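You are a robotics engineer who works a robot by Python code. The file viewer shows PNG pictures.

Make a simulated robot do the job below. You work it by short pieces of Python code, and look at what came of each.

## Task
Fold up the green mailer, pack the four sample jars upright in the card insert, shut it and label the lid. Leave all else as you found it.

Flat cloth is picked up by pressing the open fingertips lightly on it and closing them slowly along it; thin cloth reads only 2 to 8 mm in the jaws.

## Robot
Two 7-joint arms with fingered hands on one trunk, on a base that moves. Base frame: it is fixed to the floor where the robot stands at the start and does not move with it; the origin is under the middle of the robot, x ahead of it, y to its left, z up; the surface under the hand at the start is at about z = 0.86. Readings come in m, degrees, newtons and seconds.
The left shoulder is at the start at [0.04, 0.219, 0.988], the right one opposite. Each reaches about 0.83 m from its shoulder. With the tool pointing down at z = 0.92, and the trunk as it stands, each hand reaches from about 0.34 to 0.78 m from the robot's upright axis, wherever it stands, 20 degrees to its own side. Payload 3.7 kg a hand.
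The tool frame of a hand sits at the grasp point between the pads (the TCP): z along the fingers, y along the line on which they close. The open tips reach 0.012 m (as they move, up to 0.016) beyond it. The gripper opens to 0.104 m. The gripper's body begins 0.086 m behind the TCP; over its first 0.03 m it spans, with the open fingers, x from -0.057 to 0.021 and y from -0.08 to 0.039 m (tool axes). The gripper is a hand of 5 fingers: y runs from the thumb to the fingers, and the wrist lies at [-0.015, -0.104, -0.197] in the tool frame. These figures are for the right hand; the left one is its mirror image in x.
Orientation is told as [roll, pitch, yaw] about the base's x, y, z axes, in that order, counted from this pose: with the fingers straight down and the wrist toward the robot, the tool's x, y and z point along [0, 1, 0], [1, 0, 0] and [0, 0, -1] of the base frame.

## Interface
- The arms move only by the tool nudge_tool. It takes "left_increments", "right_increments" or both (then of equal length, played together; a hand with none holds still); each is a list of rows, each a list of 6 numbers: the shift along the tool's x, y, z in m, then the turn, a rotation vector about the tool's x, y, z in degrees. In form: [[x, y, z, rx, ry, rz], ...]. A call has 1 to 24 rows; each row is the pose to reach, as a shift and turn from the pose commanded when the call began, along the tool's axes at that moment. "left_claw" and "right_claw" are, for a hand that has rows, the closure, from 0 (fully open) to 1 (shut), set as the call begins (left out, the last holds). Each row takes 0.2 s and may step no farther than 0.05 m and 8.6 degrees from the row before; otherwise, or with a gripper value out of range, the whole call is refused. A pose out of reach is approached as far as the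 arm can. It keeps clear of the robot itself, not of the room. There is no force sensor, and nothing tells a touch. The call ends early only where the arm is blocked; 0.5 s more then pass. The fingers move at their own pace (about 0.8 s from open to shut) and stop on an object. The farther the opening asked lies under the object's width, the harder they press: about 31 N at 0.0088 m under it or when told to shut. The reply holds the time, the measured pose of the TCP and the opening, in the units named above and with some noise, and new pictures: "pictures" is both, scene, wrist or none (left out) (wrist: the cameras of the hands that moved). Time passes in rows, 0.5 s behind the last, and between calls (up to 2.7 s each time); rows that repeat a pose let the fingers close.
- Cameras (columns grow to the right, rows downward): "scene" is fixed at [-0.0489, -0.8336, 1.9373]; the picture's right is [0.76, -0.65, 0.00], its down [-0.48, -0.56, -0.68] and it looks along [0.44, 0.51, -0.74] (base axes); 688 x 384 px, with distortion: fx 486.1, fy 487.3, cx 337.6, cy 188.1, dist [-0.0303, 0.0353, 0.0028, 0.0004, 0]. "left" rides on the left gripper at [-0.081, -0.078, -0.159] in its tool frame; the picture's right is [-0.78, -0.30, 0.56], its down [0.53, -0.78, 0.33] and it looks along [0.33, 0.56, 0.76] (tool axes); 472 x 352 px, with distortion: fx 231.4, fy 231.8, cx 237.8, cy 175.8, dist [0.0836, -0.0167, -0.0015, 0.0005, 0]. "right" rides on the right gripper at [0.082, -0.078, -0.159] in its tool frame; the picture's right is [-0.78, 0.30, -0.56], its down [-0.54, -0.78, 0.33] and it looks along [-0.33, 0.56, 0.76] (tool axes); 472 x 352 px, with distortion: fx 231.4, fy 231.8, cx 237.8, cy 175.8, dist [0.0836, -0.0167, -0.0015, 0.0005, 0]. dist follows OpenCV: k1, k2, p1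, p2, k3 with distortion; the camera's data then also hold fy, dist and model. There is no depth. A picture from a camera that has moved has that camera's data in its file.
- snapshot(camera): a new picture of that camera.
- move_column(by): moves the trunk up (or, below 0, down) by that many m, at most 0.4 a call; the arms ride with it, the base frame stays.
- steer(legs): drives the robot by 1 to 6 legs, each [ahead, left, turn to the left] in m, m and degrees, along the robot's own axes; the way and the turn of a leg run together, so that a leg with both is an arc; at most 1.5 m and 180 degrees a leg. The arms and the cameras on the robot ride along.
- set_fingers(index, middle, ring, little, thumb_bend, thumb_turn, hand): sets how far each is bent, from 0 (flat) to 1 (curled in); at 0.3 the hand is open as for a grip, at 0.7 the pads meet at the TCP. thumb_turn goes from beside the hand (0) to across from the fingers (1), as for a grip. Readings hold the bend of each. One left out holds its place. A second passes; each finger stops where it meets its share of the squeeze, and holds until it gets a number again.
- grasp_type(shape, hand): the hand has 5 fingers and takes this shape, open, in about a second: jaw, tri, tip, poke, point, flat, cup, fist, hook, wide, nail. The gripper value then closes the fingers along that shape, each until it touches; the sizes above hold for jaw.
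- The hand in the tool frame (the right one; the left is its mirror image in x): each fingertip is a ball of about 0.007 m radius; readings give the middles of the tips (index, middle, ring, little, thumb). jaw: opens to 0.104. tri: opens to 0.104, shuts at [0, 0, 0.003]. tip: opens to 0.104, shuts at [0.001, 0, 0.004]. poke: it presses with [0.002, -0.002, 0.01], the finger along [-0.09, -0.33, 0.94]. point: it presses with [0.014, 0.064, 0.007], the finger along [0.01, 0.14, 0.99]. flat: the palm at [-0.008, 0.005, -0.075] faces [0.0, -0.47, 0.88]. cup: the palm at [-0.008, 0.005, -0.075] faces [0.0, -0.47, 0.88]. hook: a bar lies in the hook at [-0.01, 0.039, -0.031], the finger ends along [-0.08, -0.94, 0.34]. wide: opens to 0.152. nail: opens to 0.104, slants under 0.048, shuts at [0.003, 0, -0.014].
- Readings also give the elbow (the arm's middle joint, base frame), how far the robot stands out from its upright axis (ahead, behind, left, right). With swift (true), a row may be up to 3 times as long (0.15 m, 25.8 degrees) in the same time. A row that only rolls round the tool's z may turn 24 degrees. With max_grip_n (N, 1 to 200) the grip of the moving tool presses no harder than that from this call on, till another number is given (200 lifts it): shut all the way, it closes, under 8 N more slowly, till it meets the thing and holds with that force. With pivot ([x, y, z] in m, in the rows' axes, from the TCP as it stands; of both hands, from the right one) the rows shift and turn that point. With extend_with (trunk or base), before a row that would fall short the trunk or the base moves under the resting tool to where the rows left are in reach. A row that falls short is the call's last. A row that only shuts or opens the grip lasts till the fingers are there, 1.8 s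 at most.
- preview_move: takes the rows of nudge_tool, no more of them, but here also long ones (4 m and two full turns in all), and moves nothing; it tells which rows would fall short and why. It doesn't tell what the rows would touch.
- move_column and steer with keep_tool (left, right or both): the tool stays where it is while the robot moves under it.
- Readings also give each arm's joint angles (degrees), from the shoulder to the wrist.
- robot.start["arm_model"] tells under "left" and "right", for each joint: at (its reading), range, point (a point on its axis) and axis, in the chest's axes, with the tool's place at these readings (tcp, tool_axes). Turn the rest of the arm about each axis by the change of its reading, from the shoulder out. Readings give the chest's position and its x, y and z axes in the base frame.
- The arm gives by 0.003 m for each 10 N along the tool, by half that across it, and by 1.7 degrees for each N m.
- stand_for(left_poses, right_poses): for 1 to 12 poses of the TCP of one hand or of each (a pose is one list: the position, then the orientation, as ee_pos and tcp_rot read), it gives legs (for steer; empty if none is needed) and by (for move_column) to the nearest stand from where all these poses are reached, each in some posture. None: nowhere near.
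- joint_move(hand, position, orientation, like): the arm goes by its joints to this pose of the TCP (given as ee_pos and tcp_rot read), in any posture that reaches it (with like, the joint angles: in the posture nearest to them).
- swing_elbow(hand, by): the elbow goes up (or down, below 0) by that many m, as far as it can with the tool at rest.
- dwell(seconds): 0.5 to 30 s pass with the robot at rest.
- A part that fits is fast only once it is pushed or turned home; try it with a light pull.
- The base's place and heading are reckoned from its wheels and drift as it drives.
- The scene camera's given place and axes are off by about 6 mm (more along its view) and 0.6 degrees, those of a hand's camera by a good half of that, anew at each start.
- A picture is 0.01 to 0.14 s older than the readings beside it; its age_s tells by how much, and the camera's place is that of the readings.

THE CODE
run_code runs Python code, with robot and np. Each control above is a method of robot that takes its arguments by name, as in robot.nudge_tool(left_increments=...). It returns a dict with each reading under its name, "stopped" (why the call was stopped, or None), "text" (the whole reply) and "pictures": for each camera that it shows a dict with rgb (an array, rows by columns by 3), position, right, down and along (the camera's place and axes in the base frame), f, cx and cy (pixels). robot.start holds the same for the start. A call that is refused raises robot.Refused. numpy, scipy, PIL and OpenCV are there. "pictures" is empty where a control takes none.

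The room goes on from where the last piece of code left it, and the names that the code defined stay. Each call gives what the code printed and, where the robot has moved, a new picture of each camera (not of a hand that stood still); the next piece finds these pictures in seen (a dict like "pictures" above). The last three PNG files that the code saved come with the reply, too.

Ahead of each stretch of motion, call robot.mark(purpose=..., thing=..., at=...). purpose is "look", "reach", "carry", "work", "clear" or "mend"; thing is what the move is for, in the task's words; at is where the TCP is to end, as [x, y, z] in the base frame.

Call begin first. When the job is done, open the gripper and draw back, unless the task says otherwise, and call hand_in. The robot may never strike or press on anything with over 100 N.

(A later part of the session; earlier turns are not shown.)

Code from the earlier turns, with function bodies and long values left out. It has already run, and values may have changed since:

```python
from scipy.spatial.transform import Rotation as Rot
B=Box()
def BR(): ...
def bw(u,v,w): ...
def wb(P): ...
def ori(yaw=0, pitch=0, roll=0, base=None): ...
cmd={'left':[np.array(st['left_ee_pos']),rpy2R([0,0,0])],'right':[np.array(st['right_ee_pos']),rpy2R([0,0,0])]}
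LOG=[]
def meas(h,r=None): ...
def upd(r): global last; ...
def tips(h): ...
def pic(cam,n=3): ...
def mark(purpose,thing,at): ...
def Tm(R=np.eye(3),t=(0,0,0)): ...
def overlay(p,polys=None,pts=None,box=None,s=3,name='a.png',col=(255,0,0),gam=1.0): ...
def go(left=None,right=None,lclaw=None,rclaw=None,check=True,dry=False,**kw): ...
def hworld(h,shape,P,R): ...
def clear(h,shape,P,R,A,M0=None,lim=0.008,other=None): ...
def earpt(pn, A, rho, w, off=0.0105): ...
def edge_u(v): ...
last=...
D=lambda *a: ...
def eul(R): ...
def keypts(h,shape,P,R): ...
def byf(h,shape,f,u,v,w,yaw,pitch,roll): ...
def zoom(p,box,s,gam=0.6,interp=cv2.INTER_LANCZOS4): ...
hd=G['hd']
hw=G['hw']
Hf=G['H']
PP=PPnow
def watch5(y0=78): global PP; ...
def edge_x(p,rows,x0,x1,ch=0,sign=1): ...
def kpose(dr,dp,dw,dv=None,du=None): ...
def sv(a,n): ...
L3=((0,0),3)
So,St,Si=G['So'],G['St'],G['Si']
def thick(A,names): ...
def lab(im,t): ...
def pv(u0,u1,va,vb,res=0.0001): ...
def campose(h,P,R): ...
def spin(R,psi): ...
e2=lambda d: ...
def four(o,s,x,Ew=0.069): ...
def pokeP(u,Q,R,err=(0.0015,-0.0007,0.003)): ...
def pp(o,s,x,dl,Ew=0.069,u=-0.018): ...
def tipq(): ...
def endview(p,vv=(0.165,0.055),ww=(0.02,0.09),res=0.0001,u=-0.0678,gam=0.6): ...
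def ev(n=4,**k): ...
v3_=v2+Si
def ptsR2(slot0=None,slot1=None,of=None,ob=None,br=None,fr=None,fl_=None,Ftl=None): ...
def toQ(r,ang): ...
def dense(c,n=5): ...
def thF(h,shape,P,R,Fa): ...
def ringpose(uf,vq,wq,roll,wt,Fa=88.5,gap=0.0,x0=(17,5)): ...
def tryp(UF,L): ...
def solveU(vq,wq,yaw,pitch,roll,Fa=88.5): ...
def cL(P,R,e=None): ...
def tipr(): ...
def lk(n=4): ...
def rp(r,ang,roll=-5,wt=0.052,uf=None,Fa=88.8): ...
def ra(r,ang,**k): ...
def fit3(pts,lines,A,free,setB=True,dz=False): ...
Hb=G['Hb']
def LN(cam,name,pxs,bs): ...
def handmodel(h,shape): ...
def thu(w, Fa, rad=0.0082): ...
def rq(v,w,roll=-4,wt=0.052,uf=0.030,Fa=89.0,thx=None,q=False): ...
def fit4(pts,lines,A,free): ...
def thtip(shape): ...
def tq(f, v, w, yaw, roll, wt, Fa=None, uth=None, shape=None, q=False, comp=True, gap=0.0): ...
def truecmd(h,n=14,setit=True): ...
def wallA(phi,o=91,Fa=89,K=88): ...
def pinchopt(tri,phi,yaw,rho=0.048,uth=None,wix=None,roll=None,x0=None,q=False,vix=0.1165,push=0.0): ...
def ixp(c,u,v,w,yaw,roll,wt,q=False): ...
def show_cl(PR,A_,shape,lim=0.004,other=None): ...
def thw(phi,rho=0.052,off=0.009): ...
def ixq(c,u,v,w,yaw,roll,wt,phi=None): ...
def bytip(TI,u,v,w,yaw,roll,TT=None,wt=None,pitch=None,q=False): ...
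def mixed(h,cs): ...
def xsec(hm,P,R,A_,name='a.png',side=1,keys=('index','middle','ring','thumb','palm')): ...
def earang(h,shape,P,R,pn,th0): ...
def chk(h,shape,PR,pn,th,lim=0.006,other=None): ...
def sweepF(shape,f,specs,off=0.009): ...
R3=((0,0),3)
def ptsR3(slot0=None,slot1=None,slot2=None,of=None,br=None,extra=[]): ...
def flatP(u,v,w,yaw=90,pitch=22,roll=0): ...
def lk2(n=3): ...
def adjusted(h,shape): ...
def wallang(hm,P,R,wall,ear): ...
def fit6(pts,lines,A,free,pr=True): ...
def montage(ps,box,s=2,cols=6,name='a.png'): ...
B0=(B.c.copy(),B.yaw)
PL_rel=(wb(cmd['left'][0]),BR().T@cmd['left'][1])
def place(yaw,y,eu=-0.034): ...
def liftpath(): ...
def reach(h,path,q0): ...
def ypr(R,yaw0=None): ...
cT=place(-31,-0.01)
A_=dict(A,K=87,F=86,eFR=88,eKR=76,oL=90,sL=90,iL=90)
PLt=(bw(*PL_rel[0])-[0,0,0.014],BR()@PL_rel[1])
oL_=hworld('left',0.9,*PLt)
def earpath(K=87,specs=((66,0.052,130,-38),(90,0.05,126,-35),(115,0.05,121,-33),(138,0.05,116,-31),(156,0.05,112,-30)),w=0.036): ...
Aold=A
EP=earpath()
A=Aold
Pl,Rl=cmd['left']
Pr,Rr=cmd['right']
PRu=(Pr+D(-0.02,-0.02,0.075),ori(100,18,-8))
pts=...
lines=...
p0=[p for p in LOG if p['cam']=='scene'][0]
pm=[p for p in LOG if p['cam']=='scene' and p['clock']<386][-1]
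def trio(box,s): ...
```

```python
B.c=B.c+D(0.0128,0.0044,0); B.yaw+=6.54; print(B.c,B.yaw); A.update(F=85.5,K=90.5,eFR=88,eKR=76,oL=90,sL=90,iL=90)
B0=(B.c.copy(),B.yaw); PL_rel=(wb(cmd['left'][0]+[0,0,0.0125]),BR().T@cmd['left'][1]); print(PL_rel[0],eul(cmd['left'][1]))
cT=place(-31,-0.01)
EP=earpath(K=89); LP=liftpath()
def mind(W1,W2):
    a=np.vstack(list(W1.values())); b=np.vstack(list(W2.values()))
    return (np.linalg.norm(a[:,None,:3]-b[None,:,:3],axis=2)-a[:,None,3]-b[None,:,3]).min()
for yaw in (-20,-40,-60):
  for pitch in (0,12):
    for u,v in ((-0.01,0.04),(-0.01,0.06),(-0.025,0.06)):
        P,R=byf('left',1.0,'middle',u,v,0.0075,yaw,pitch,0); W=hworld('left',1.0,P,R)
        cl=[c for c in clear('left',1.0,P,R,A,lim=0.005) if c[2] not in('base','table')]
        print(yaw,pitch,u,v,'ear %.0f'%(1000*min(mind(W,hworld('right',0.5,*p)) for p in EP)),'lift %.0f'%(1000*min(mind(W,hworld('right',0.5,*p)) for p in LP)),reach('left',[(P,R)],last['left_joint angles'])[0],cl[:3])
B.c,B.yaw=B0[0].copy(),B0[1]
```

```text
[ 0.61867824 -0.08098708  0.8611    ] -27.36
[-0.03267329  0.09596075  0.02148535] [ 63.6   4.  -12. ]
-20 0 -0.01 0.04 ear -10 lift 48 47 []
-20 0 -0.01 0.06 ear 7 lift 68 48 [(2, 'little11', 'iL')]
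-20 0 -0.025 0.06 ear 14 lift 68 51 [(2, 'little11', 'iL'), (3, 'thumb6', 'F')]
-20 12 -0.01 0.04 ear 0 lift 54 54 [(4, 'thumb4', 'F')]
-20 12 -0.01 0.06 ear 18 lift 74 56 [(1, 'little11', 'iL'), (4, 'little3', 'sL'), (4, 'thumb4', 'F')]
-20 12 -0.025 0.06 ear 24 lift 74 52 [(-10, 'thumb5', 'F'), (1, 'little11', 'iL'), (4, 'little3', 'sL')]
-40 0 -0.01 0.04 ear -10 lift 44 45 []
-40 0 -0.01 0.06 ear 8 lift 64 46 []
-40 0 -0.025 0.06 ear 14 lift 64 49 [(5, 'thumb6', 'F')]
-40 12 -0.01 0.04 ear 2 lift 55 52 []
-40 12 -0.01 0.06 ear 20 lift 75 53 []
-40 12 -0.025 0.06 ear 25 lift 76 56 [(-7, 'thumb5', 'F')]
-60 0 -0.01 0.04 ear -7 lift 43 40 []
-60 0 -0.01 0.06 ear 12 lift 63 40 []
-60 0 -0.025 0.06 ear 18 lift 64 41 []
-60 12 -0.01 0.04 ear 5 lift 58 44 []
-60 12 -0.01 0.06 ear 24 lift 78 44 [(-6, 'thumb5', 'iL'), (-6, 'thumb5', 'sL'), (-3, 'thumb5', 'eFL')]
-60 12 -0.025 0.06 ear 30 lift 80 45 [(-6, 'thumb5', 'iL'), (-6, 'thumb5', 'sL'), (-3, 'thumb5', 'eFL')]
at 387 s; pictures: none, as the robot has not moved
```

```python
cT=place(-31,-0.01); EP=earpath(K=89)
PLt=(bw(*PL_rel[0]),BR()@PL_rel[1]); PRe=(EP[0][0]+D(-0.004,-0.008,0.05),ori(128,6,-34))
print(clear('right',0.5,*PRe,A,lim=0.015))
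mark('reach','back-right ear of the mailer',PRe[0])
upd(robot.grasp_type(shape='jaw',hand='right'))
Pl,Rl=cmd['left']
mark('carry','mailer, to the front edge of the bench',PLt[0])
P1=Pl+[0,0,0.0125]+(PLt[0]-Pl)*[0.08,0.12,0]
go(left=[(P1,Rl,1),(*PLt,6)],right=[(*PRe,7)],rclaw=0.5)
lk2(3)
```

```text
[]
left tcp [0.5367 0.089  0.8821] box [-0.0315  0.0966  0.021 ] err mm [ 1.2  0.6 -0.5] deg [ 0.1 -0.  -0.3] gap 0.0081 bend [0.56, 0.61, 0.71, 0.7, 0.73, 1.0] q [ 69  20 -69  88  26 -99 100]
right tcp [ 0.4528 -0.1118  0.9518] box [-0.     -0.1188  0.0907] err mm [-0.4 -0.5  0.8] deg [ 0.3  0.1 -0.2] gap 0.052 bend [0.5, 0.5, 0.5, 0.5, 0.5, 1.0] q [ 68  43 -57  91 103 -61 -80]
at 390 s; pictures: scene, right, left, a.png, b.png, c.png
```

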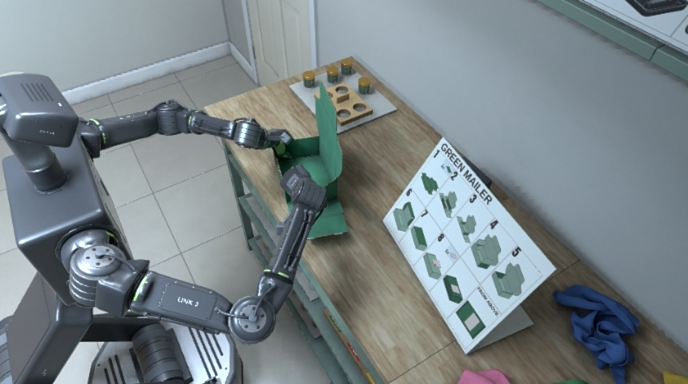

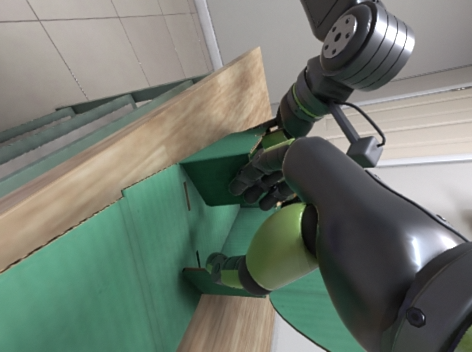

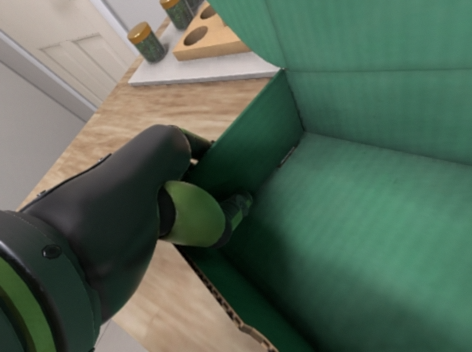

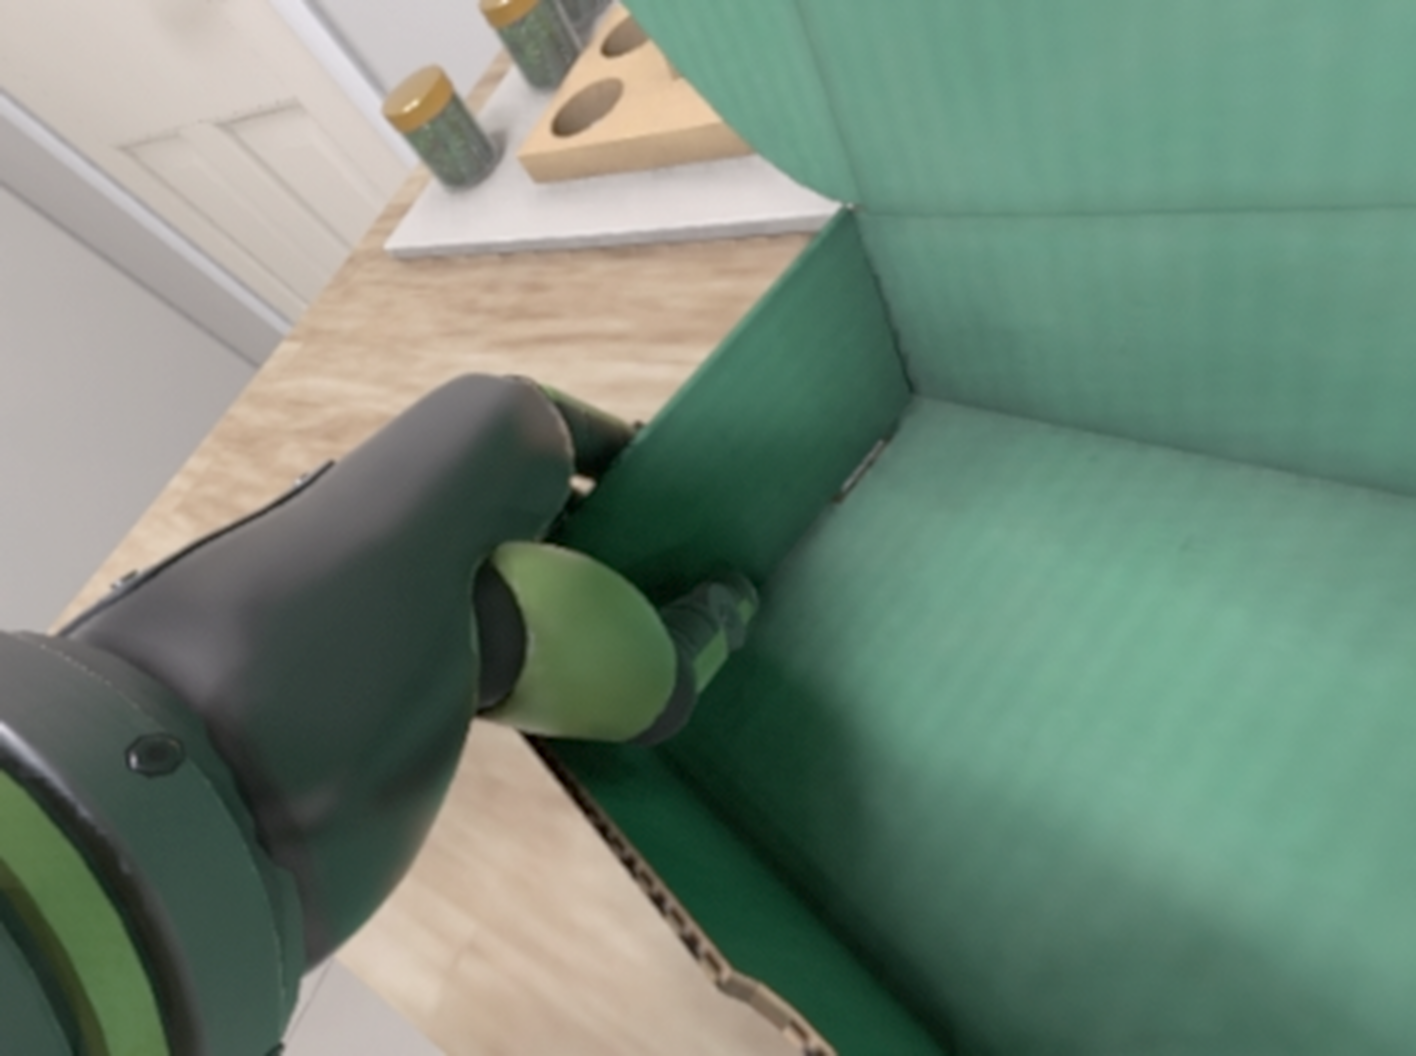

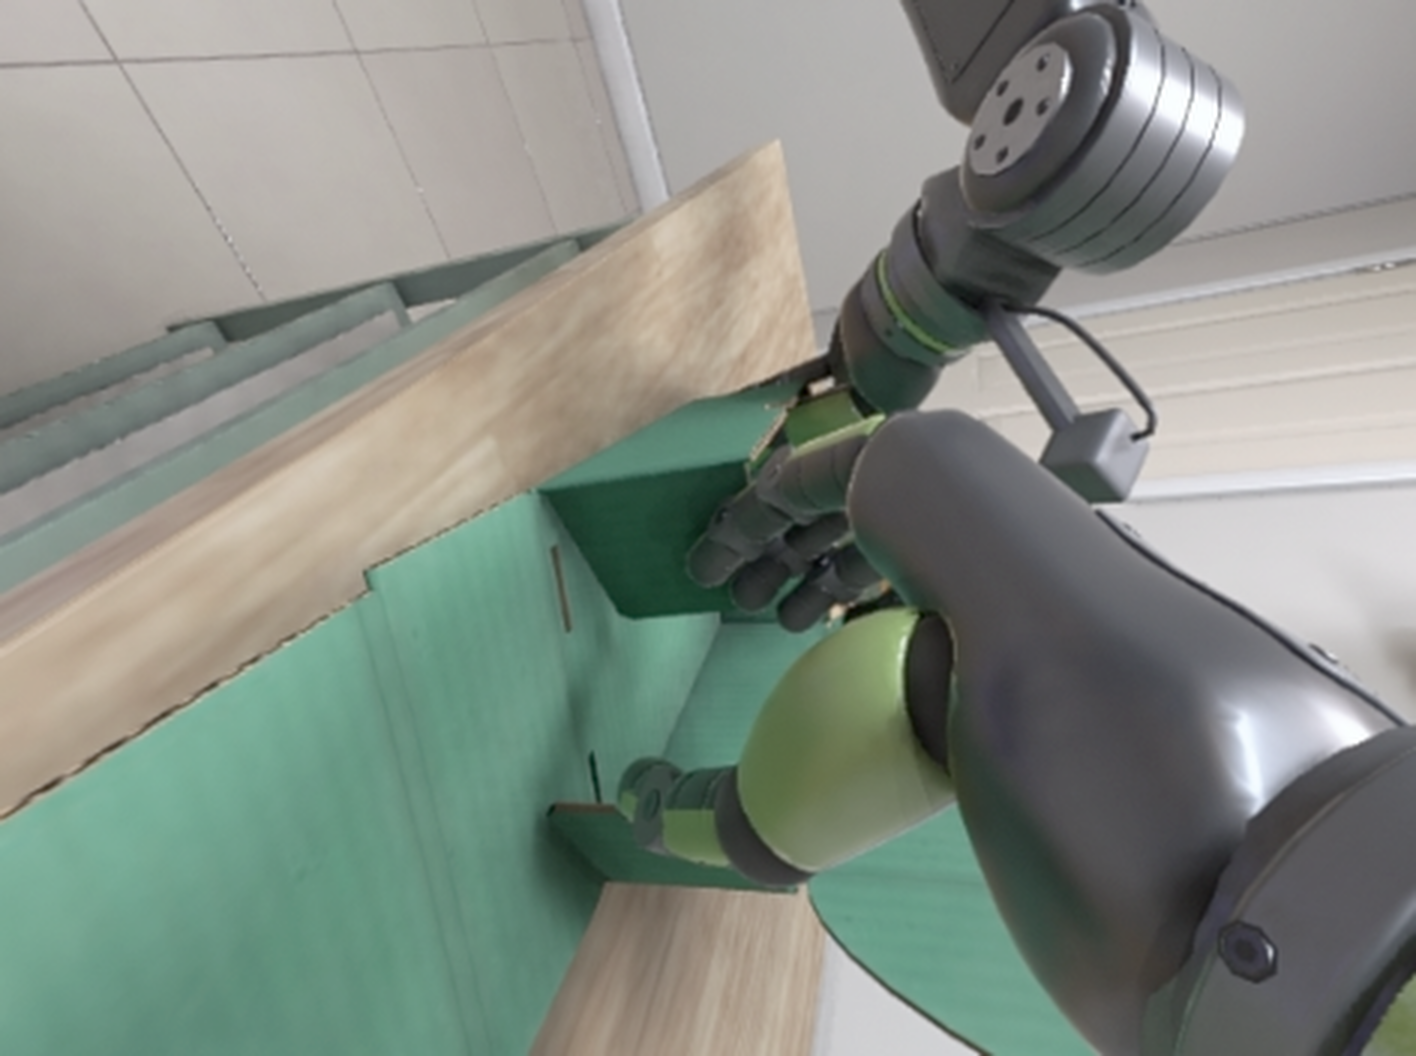

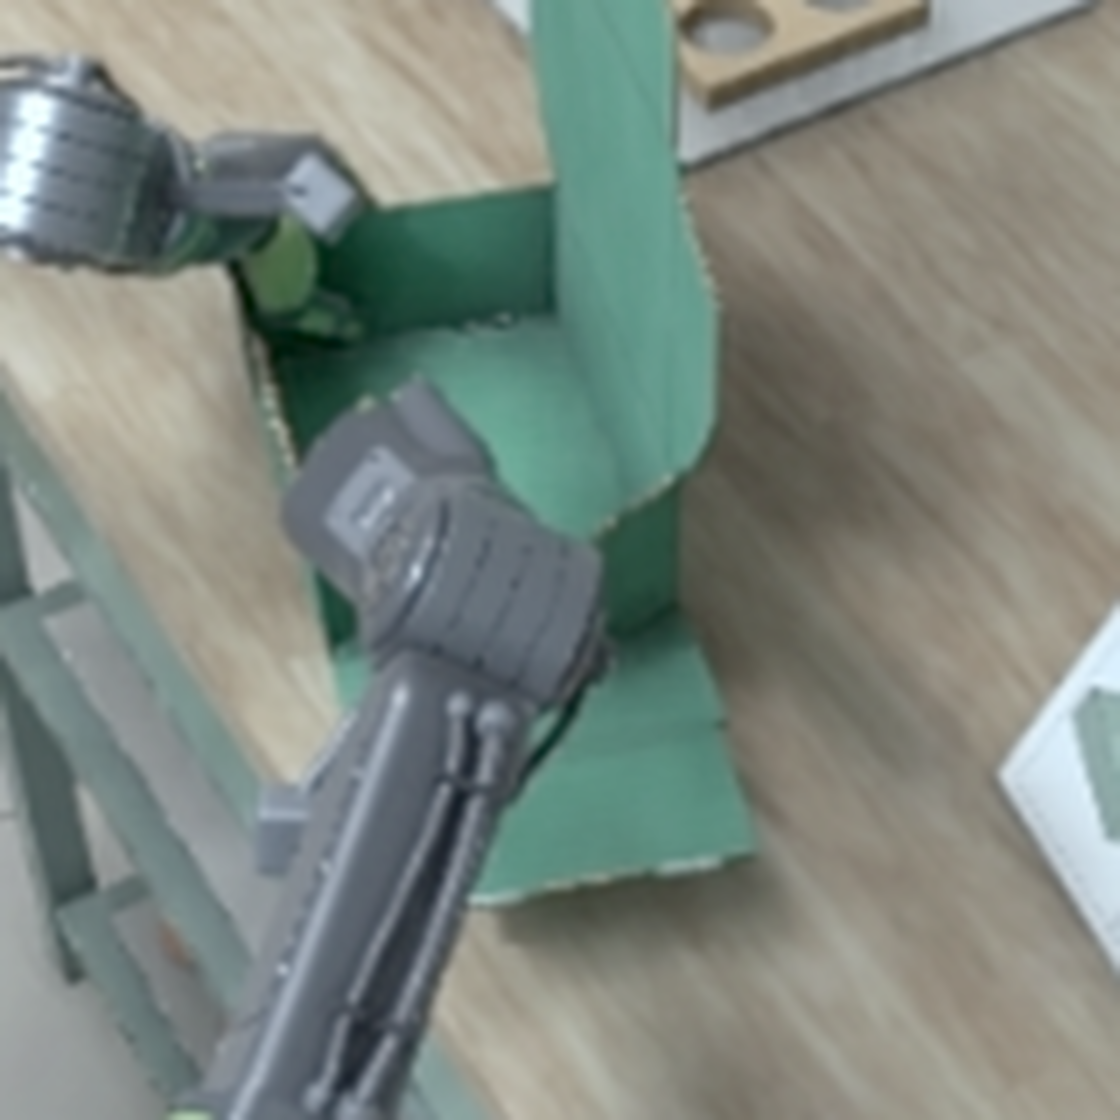

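```python
pts=ptsR3(slot0=(555,546),slot1=(569,631),slot2=(592,753),of=(366,572),br=(607,882))+[
 ('left','base',0.053,0.0989,0,(889,439),L3),('left','base',0.023,0.0989,0,(836,502),L3),('left','K',hd+Hb,0.0965,0,(864,210),L3),('left','F',-hd-Hf,0.011,-0.0015,(722,975),L3),('left','F',-hd-Hf,-0.011,-0.0015,(818,1050),L3),
 ('right','F',-hd-0.0039,-0.1037,-0.003,(541,490),R3),('right','F',-hd-0.065,-0.1037,-0.003,(750,461),R3)]
lines=[LN('left','Kbot',[(1000,410),(1200,452),(1400,494)],L3),LN('left','Ktop',[(1000,215),(1200,211),(1400,206)],L3),LN('left','Fbot_in',[(700,790),(820,915),(935,1040)],L3),LN('left','Ftop',[(560,770),(640,875),(700,955)],L3),
 ('right','eFR',(-hd-0.0039,-0.11,-0.003),(-hd-0.0039,-0.16,-0.003),[(570,535),(615,605)],R3),('right','eKR',(hd+0.0039,-0.11,-0.003),(hd+0.0039,-0.16,-0.003),[(590,862),(555,822)],R3)]
A.update(eFR=100,eKR=70)
x=fit6(pts,lines,A,['F','K','eFR','eKR'])
def showfit(x,free,cam,names,name,box=(0,0,472,352),s=3):
    A2=dict(A); A2.update(dict(zip(free,x[6:]))); Rx=Rot.from_rotvec(BR()@x[3:6],degrees=True).as_matrix()
    overlay(PP[cam],{k:(np.array(Q)-B.c)@Rx.T+B.c+BR()@x[:3] for k,Q in thick(A2,names).items()},box=box,s=s,name=name,gam=0.7)
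showfit(x,['F','K','eFR','eKR'],'right',['base','F','eFR','eKR','oR','iR','K'],'b.png',box=(80,100,330,352),s=5)
```

```text
d(uvw) [11.3  8.5 16.3] rot [-7.63  2.66  5.59] {'F': np.float64(82.1), 'K': np.float64(88.0), 'eFR': np.float64(115.0), 'eKR': np.float64(54.2)} [ 0.6  1.1  2.4  8.1  2.3  1.9  0.5  1.3  0.6 29.4  1.7  8.3] [ 1.5  1.3  0.8 -0.5 -0.3 -0.2 -1.4 -3.4 -5.5  1.  -0.5 -1.5  0.2 -0.1
 -2.6  0.3]
at 390 s; pictures: b.png
```

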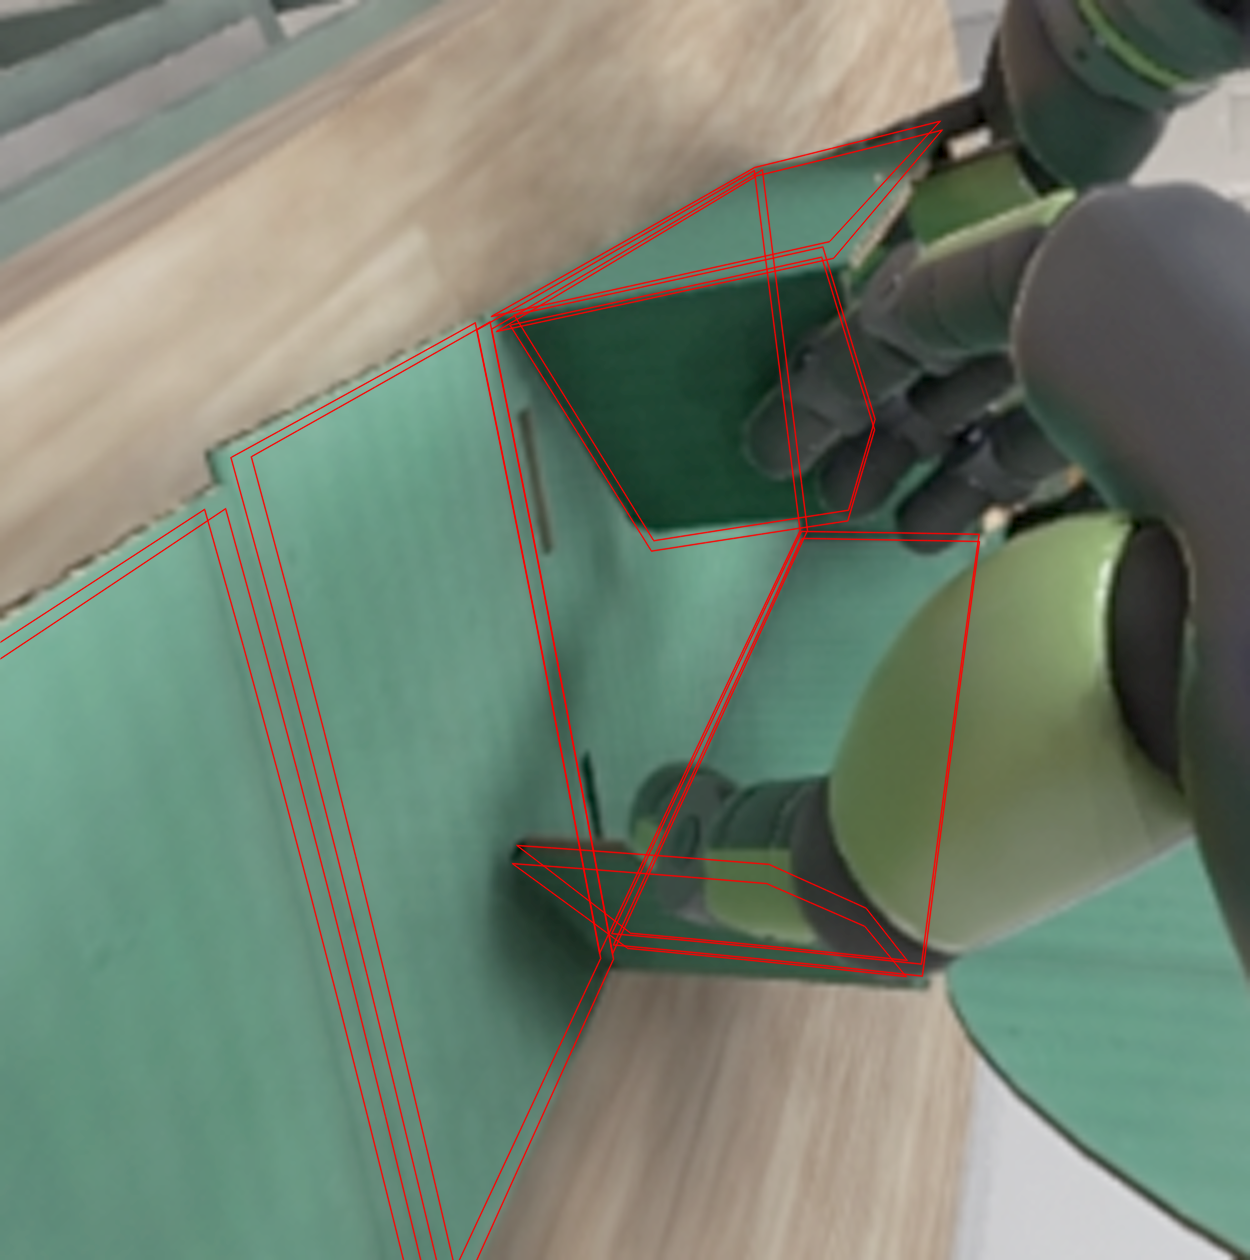

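```python
xnow=x.copy(); Pnow=dict(PP)
pr=[p for p in LOG if p['cam']=='right' and 386<p['clock']<388.5][-1]; pl=[p for p in LOG if p['cam']=='left' and 386<p['clock']<388.5][-1]
Bk=(B.c.copy(),B.yaw); B.c,B.yaw=B0[0].copy(),B0[1]; PP['right']=pr; PP['left']=pl
pts0=ptsR3(slot2=(748,692),of=(523,725),br=(811,758))+[('right','oR',0.0722,-hw-So,0,(805,922),R3),('right','iR',-0.0652,-v3_,0,(433,1015),R3),
 ('left','base',0.053,0.0989,0,(906,449),L3),('left','base',0.023,0.0989,0,(846,513),L3),('left','K',hd+Hb,0.0965,0,(906,224),L3),
 ('right','eFR',-hd-0.05,-0.1715,-0.0015,(792,637),R3),('right','eFR',-hd-0.065,-0.1037,-0.003,(707,472),R3),('right','eKR',hd+0.0039,-0.1715,-0.0015,(737,752),R3),('right','eKR',hd+0.05,-0.1715,-0.0015,(818,714),R3)]
lines0=[LN('left','Kbot',[(1000,427),(1200,506),(1400,585)],L3),LN('left','Ktop',[(1000,244),(1200,285),(1400,326)],L3),LN('left','Fbot_in',[(680,780),(780,915),(880,1045)],L3),LN('left','Ftop',[(530,762),(620,905),(710,1045)],L3),('right','eFR',(-hd-0.0039,-0.11,-0.003),(-hd-0.0039,-0.16,-0.003),[(630,612),(695,680)],R3)]
x0=fit6(pts0,lines0,A,['F','K','eFR','eKR','oR'])
showfit(x0,['F','K','eFR','eKR','oR'],'right',['base','F','eFR','eKR','oR','iR','K'],'a.png',box=(130,100,330,352),s=5)
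B.c,B.yaw=Bk; PP.update(Pnow)
Rx=Rot.from_rotvec(BR()@xnow[3:6],degrees=True).as_matrix(); M0=Tm(Rx@BR(),B.c+BR()@xnow[:3])
print(clear('right',0.5,*meas('right'),dict(A,F=83,K=88,eFR=115,eKR=54),M0=M0,lim=0.012))
print(np.round((tips('right')-M0[:3,3])@M0[:3,:3],4)); print(np.round((tips('left')-M0[:3,3])@M0[:3,:3],4))
```

```text
d(uvw) [3.8 3.1 4.4] rot [1.72 0.42 0.38] {'F': np.float64(86.8), 'K': np.float64(90.6), 'eFR': np.float64(72.7), 'eKR': np.float64(57.9), 'oR': np.float64(-3.8)} [1.9 1.  2.9 4.1 3.7 2.2 0.9 2.7 2.7 5.9 2.3 0.6] [ 0.3  0.3 -0.   0.   0.4  0.3  4.2  0.7 -1.2  2.2  0.  -1.   1.7  0.6]
[(6, 'index8', 'eFR'), (8, 'middle10', 'eFR'), (12, 'index6', 'F')]
[[-0.0475 -0.1068  0.0553]
 [-0.0352 -0.1016  0.0666]
 [-0.0267 -0.098   0.08  ]
 [-0.0226 -0.0969  0.0989]
 [-0.0072 -0.1607  0.0467]]
[[-0.014   0.1082  0.0188]
 [-0.0377  0.109   0.006 ]
 [-0.0531  0.1099  0.0105]
 [-0.0665  0.1201  0.0205]
 [-0.0269  0.0912  0.0212]]
at 390 s; pictures: a.png
```

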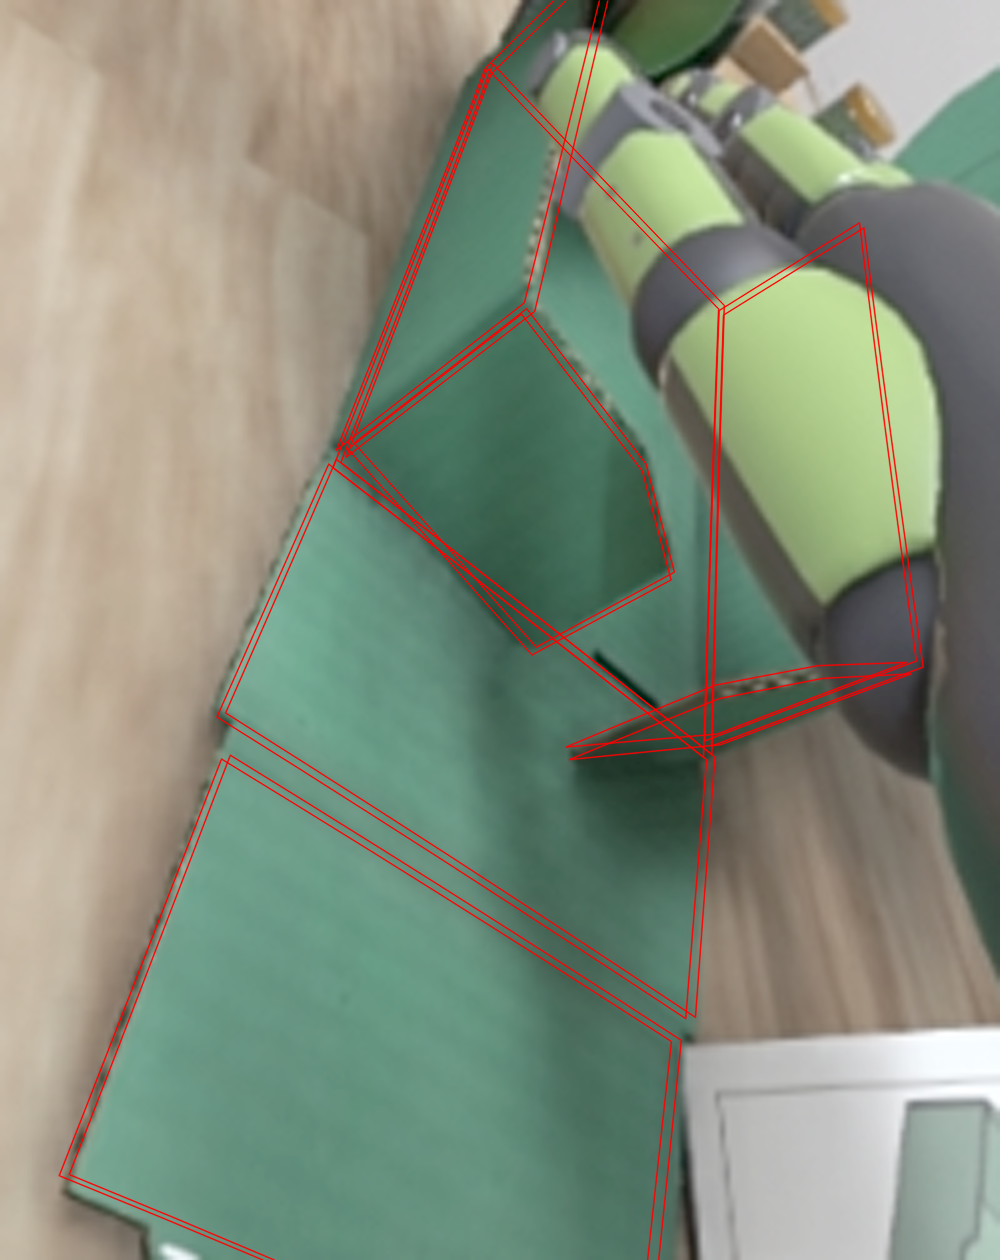

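```python
Pl,Rl=cmd['left']
Rt=Rot.from_rotvec([0,0,-8],degrees=True).as_matrix()@Rot.from_rotvec(BR()@np.array([7.5,-2,0]),degrees=True).as_matrix()
piv=bw(-0.03,0.105,0.01); P2=piv+Rt@(Pl-piv)+D(-0.002,0,-0.002); R2=Rt@Rl
print(wb(P2),eul(R2),reach('left',[(P2,R2)],last['left_joint angles']))
mark('carry','mailer, laid flat at the front edge',P2)
go(left=[(P2,R2,3)])
lk2(2)
```

```text
[-0.03647605  0.09507166  0.01810746] [ 55.4  11.6 -10.4] ('21', array([ 71,  24, -78,  93,  23, -93, 100]))
left tcp [0.5326 0.0904 0.8799] box [-0.0357  0.0957  0.0188] err mm [0.7 0.6 0.7] deg [ 0.  -0.1  0. ] gap 0.008 bend [0.56, 0.61, 0.71, 0.7, 0.74, 0.99] q [ 69  24 -74  94  21 -95  98]
at 392 s; pictures: scene, left, a.png, b.png, c.png
```

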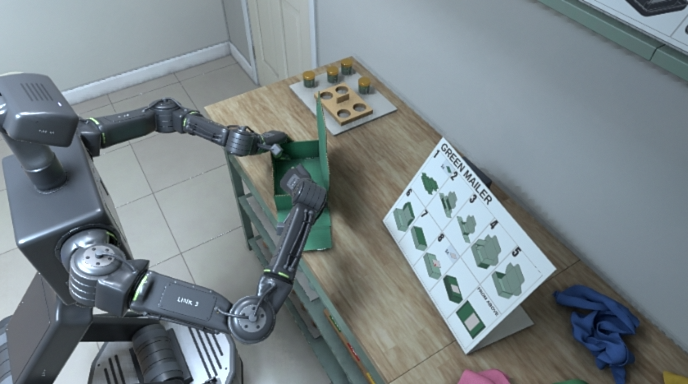

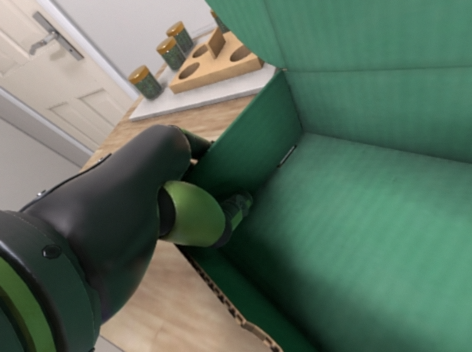

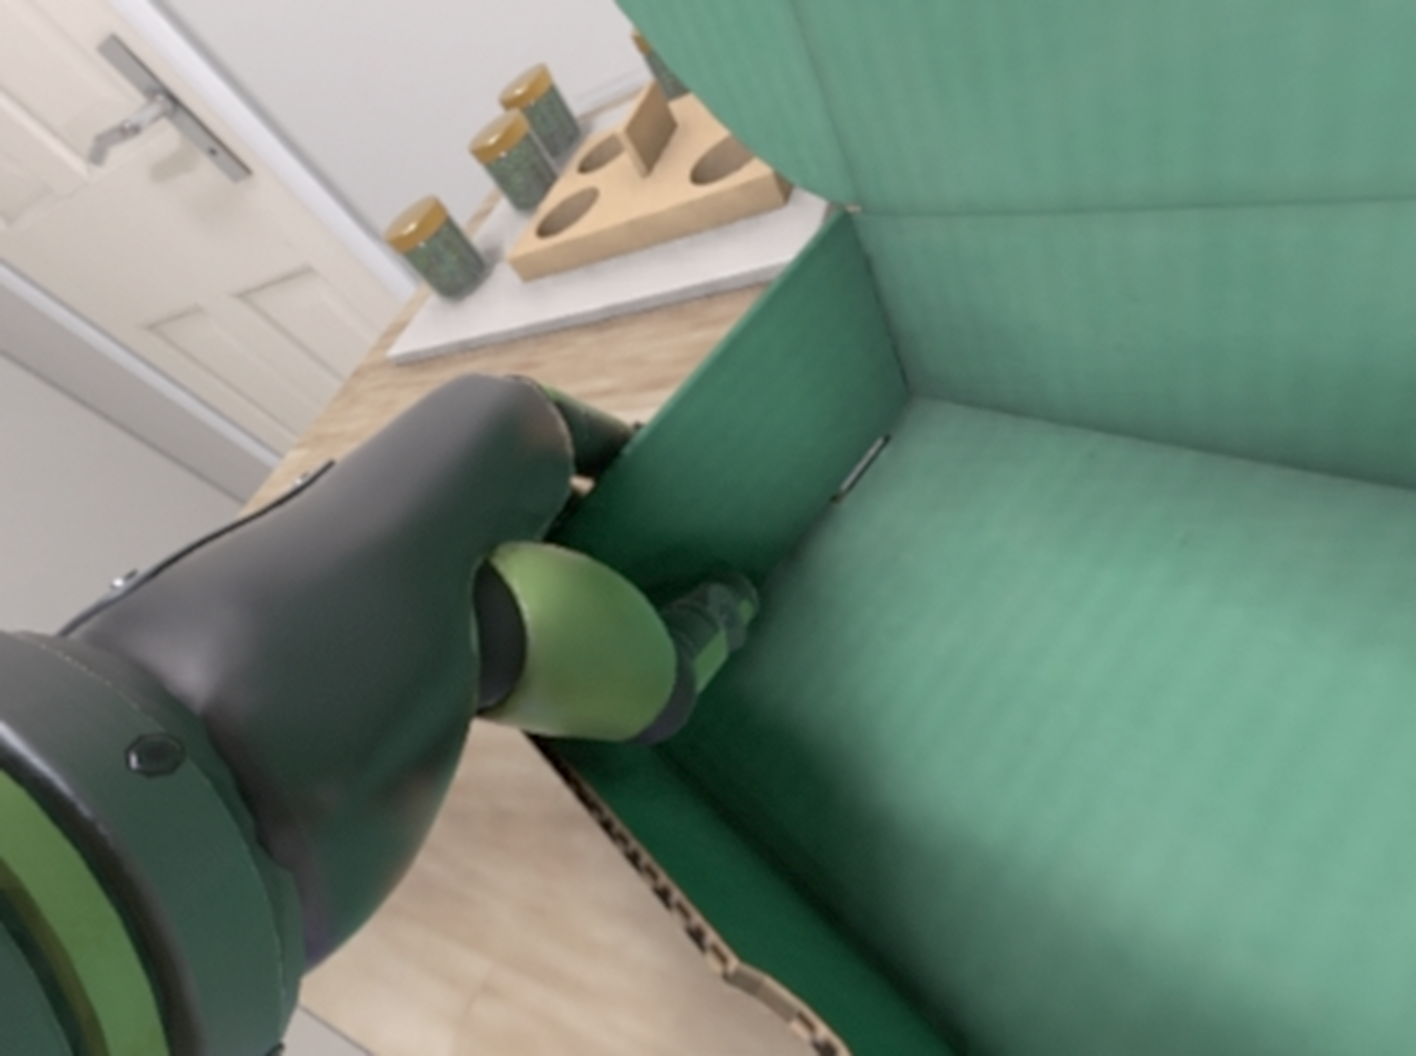

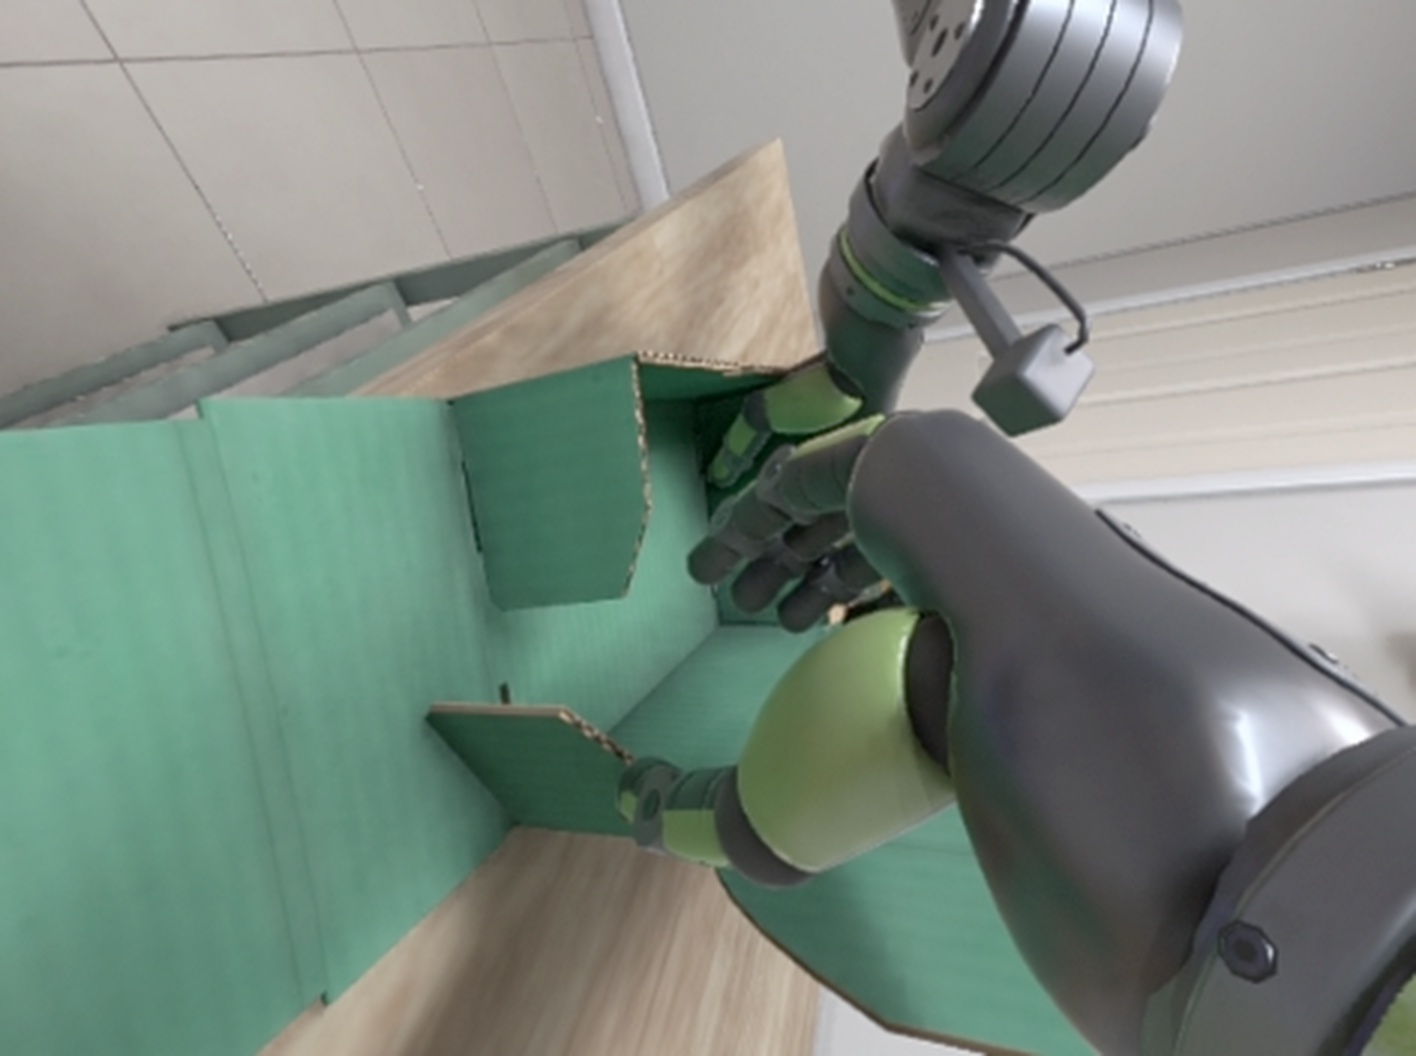

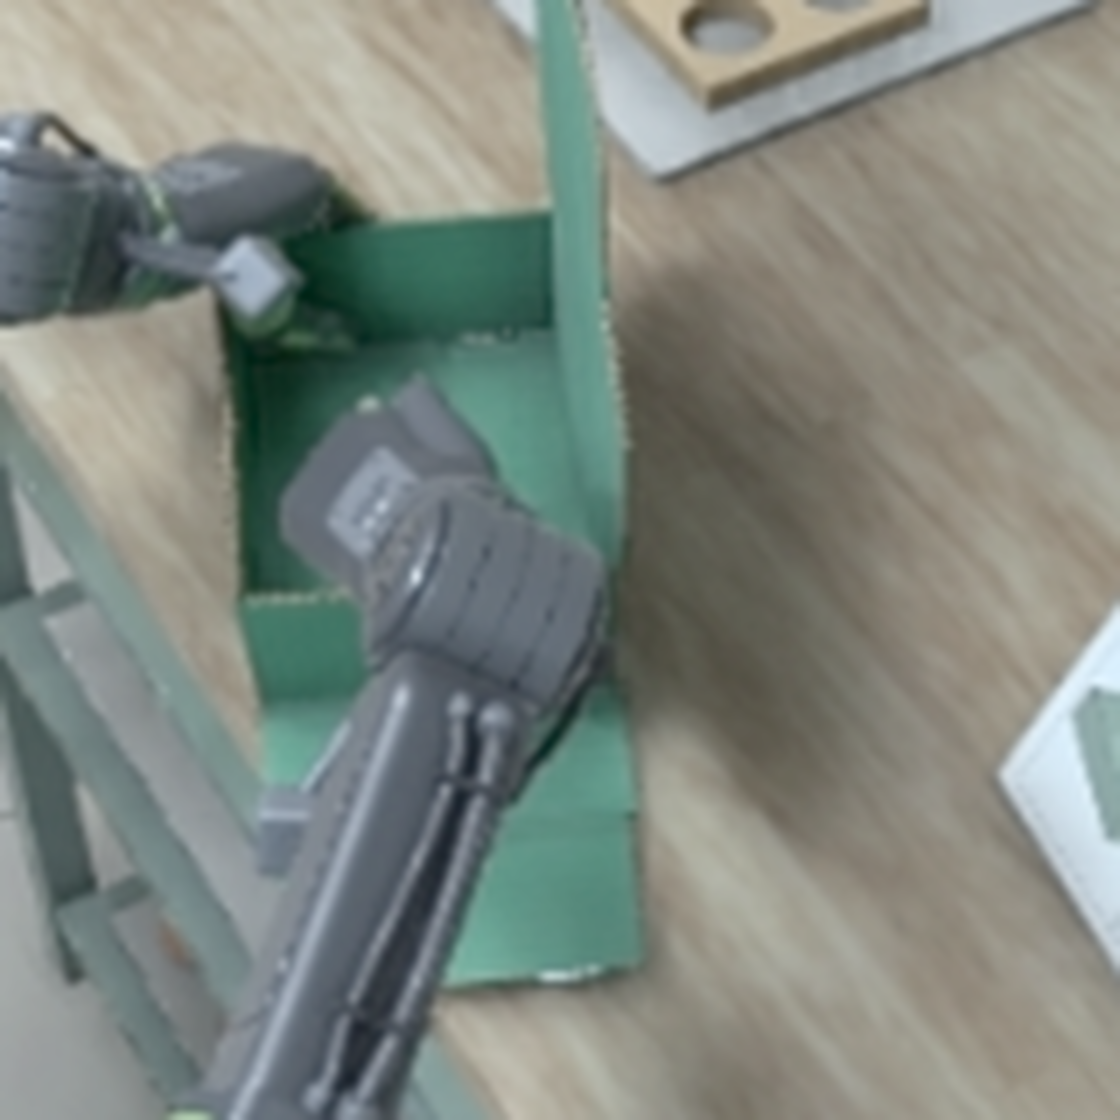

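```python
pts=ptsR3(slot0=(463,462),slot1=(480,552),slot2=(503,685),of=(199,400),br=(513,827))+[('right','oR',0.0722,-hw-So,0,(328,1001),R3),
 ('left','base',0.053,0.0989,0,(889,437),L3),('left','base',0.023,0.0989,0,(835,501),L3),('left','K',hd+Hb,0.0965,0,(862,210),L3),
 ('right','F',-hd-0.065,-0.1037,-0.003,(634,355),R3),('right','eFR',-hd-0.05,-0.1715,-0.0015,(628,595),R3),('right','eFR',-hd-0.0039,-0.1715,-0.003,(499,609),R3),('right','eKR',hd+0.0039,-0.1715,-0.0015,(430,712),R3),('right','eKR',hd+0.05,-0.1715,-0.0015,(562,712),R3)]
lines=[LN('left','Kbot',[(1000,410),(1200,450),(1400,488)],L3),LN('left','Ktop',[(1000,215),(1200,208),(1400,200)],L3),LN('left','Fbot_in',[(700,785),(830,915),(955,1040)],L3),LN('left','Ftop',[(570,775),(650,872),(715,955)],L3)]
A.update(eFR=88,eKR=60)
fr_=['F','K','eFR','eKR','oR']; x=fit6(pts,lines,A,fr_)
def setfit(x,free):
    B.c=B.c+D(x[0],x[1],0); B.yaw+=x[5]; A.update({k:round(float(v),1) for k,v in zip(free,x[6:])}); print('B',np.round(B.c,4),round(B.yaw,1))
setfit(x,fr_[:4]); print('edge_u',edge_u(-0.2327),edge_u(-0.108)); print(np.round([wb(t) for t in tips('left')],4),wb(cmd['left'][0]),eul(cmd['left'][1]))
Pl,Rl=cmd['left']
for c in (0.75,0.6):
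  for du,dw in ((0.004,0.002),(0.012,0.006),(0.015,0.03),(0.015,0.06)):
    print(c,du,dw,clear('left',c,Pl+D(du,0.003,dw),Rl,A,lim=0.005))
```

```text
d(uvw) [-5.2 -1.9  7.1] rot [-0.5   0.3  -1.75] {'F': np.float64(84.9), 'K': np.float64(89.9), 'eFR': np.float64(87.4), 'eKR': np.float64(57.5), 'oR': np.float64(-3.6)} [1.3 1.1 1.2 2.1 1.3 2.1 1.9 1.4 1.  3.  0.5 1.5 3.4 0.4] [ 0.7  0.6  0.7 -1.2 -0.6 -0.2  1.7  0.5 -0.3  0.6 -0.1 -1.1]
B [ 0.5085 -0.009   0.8611] -32.8
edge_u -0.021253980562134112 -0.07416344132610178
[[-0.0139  0.1153  0.0223]
 [-0.0348  0.1145  0.0092]
 [-0.0526  0.1151  0.0159]
 [-0.0653  0.1264  0.0245]
 [-0.0259  0.0973  0.0251]] [-0.03422266  0.09597594  0.01810746] [ 57.1  11.6 -10.4]
0.75 0.004 0.002 [(-5, 'index11', 'oL'), (-2, 'index11', 'eFL'), (2, 'index11', 'iL'), (3, 'index3', 'sL'), (4, 'thumb15', 'base'), (4, 'thumb6', 'F')]
0.75 0.012 0.006 [(-5, 'index11', 'oL'), (-2, 'index11', 'eFL'), (2, 'index11', 'eKL'), (2, 'index11', 'iL'), (4, 'index3', 'sL')]
0.75 0.015 0.03 [(-5, 'index11', 'oL'), (0, 'index11', 'eFL'), (0, 'index11', 'eKL'), (0, 'index8', 'sL'), (2, 'index11', 'iL')]
0.75 0.015 0.06 [(2, 'index11', 'oL'), (2, 'index11', 'sL')]
0.6 0.004 0.002 [(2, 'index11', 'oL'), (2, 'thumb15', 'base'), (2, 'thumb6', 'F'), (5, 'index11', 'eFL')]
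0.6 0.012 0.006 [(2, 'index11', 'oL')]
0.6 0.015 0.03 [(2, 'index11', 'oL'), (5, 'index11', 'eKL'), (5, 'index8', 'sL')]
0.6 0.015 0.06 []
at 392 s; pictures: none, as the robot has not moved
```

```python
Pl,Rl=cmd['left']
P3=Pl+D(0.012,0.007,0.016)
print(clear('left',0.55,P3,Rl,A,lim=0.006))
mark('clear','left wall of the mailer',P3)
go(left=[(Pl+D(0.002,0.001,-0.001),Rl,1),(Pl+D(0.007,0.005,0.003),Rl,1),(P3,Rl,1)],lclaw=0.55)
lk2(4)
```

```text
[]
left tcp [0.5454 0.089  0.8962] box [-0.022   0.1023  0.0351] err mm [ 0.2 -0.7  1. ] deg [-0.  -0.1  0. ] gap 0.0677 bend [0.41, 0.51, 0.52, 0.52, 0.38, 1.0] q [ 71  22 -73  91  22 -94  95]
at 393 s; pictures: scene, left, a.png, b.png, c.png
```

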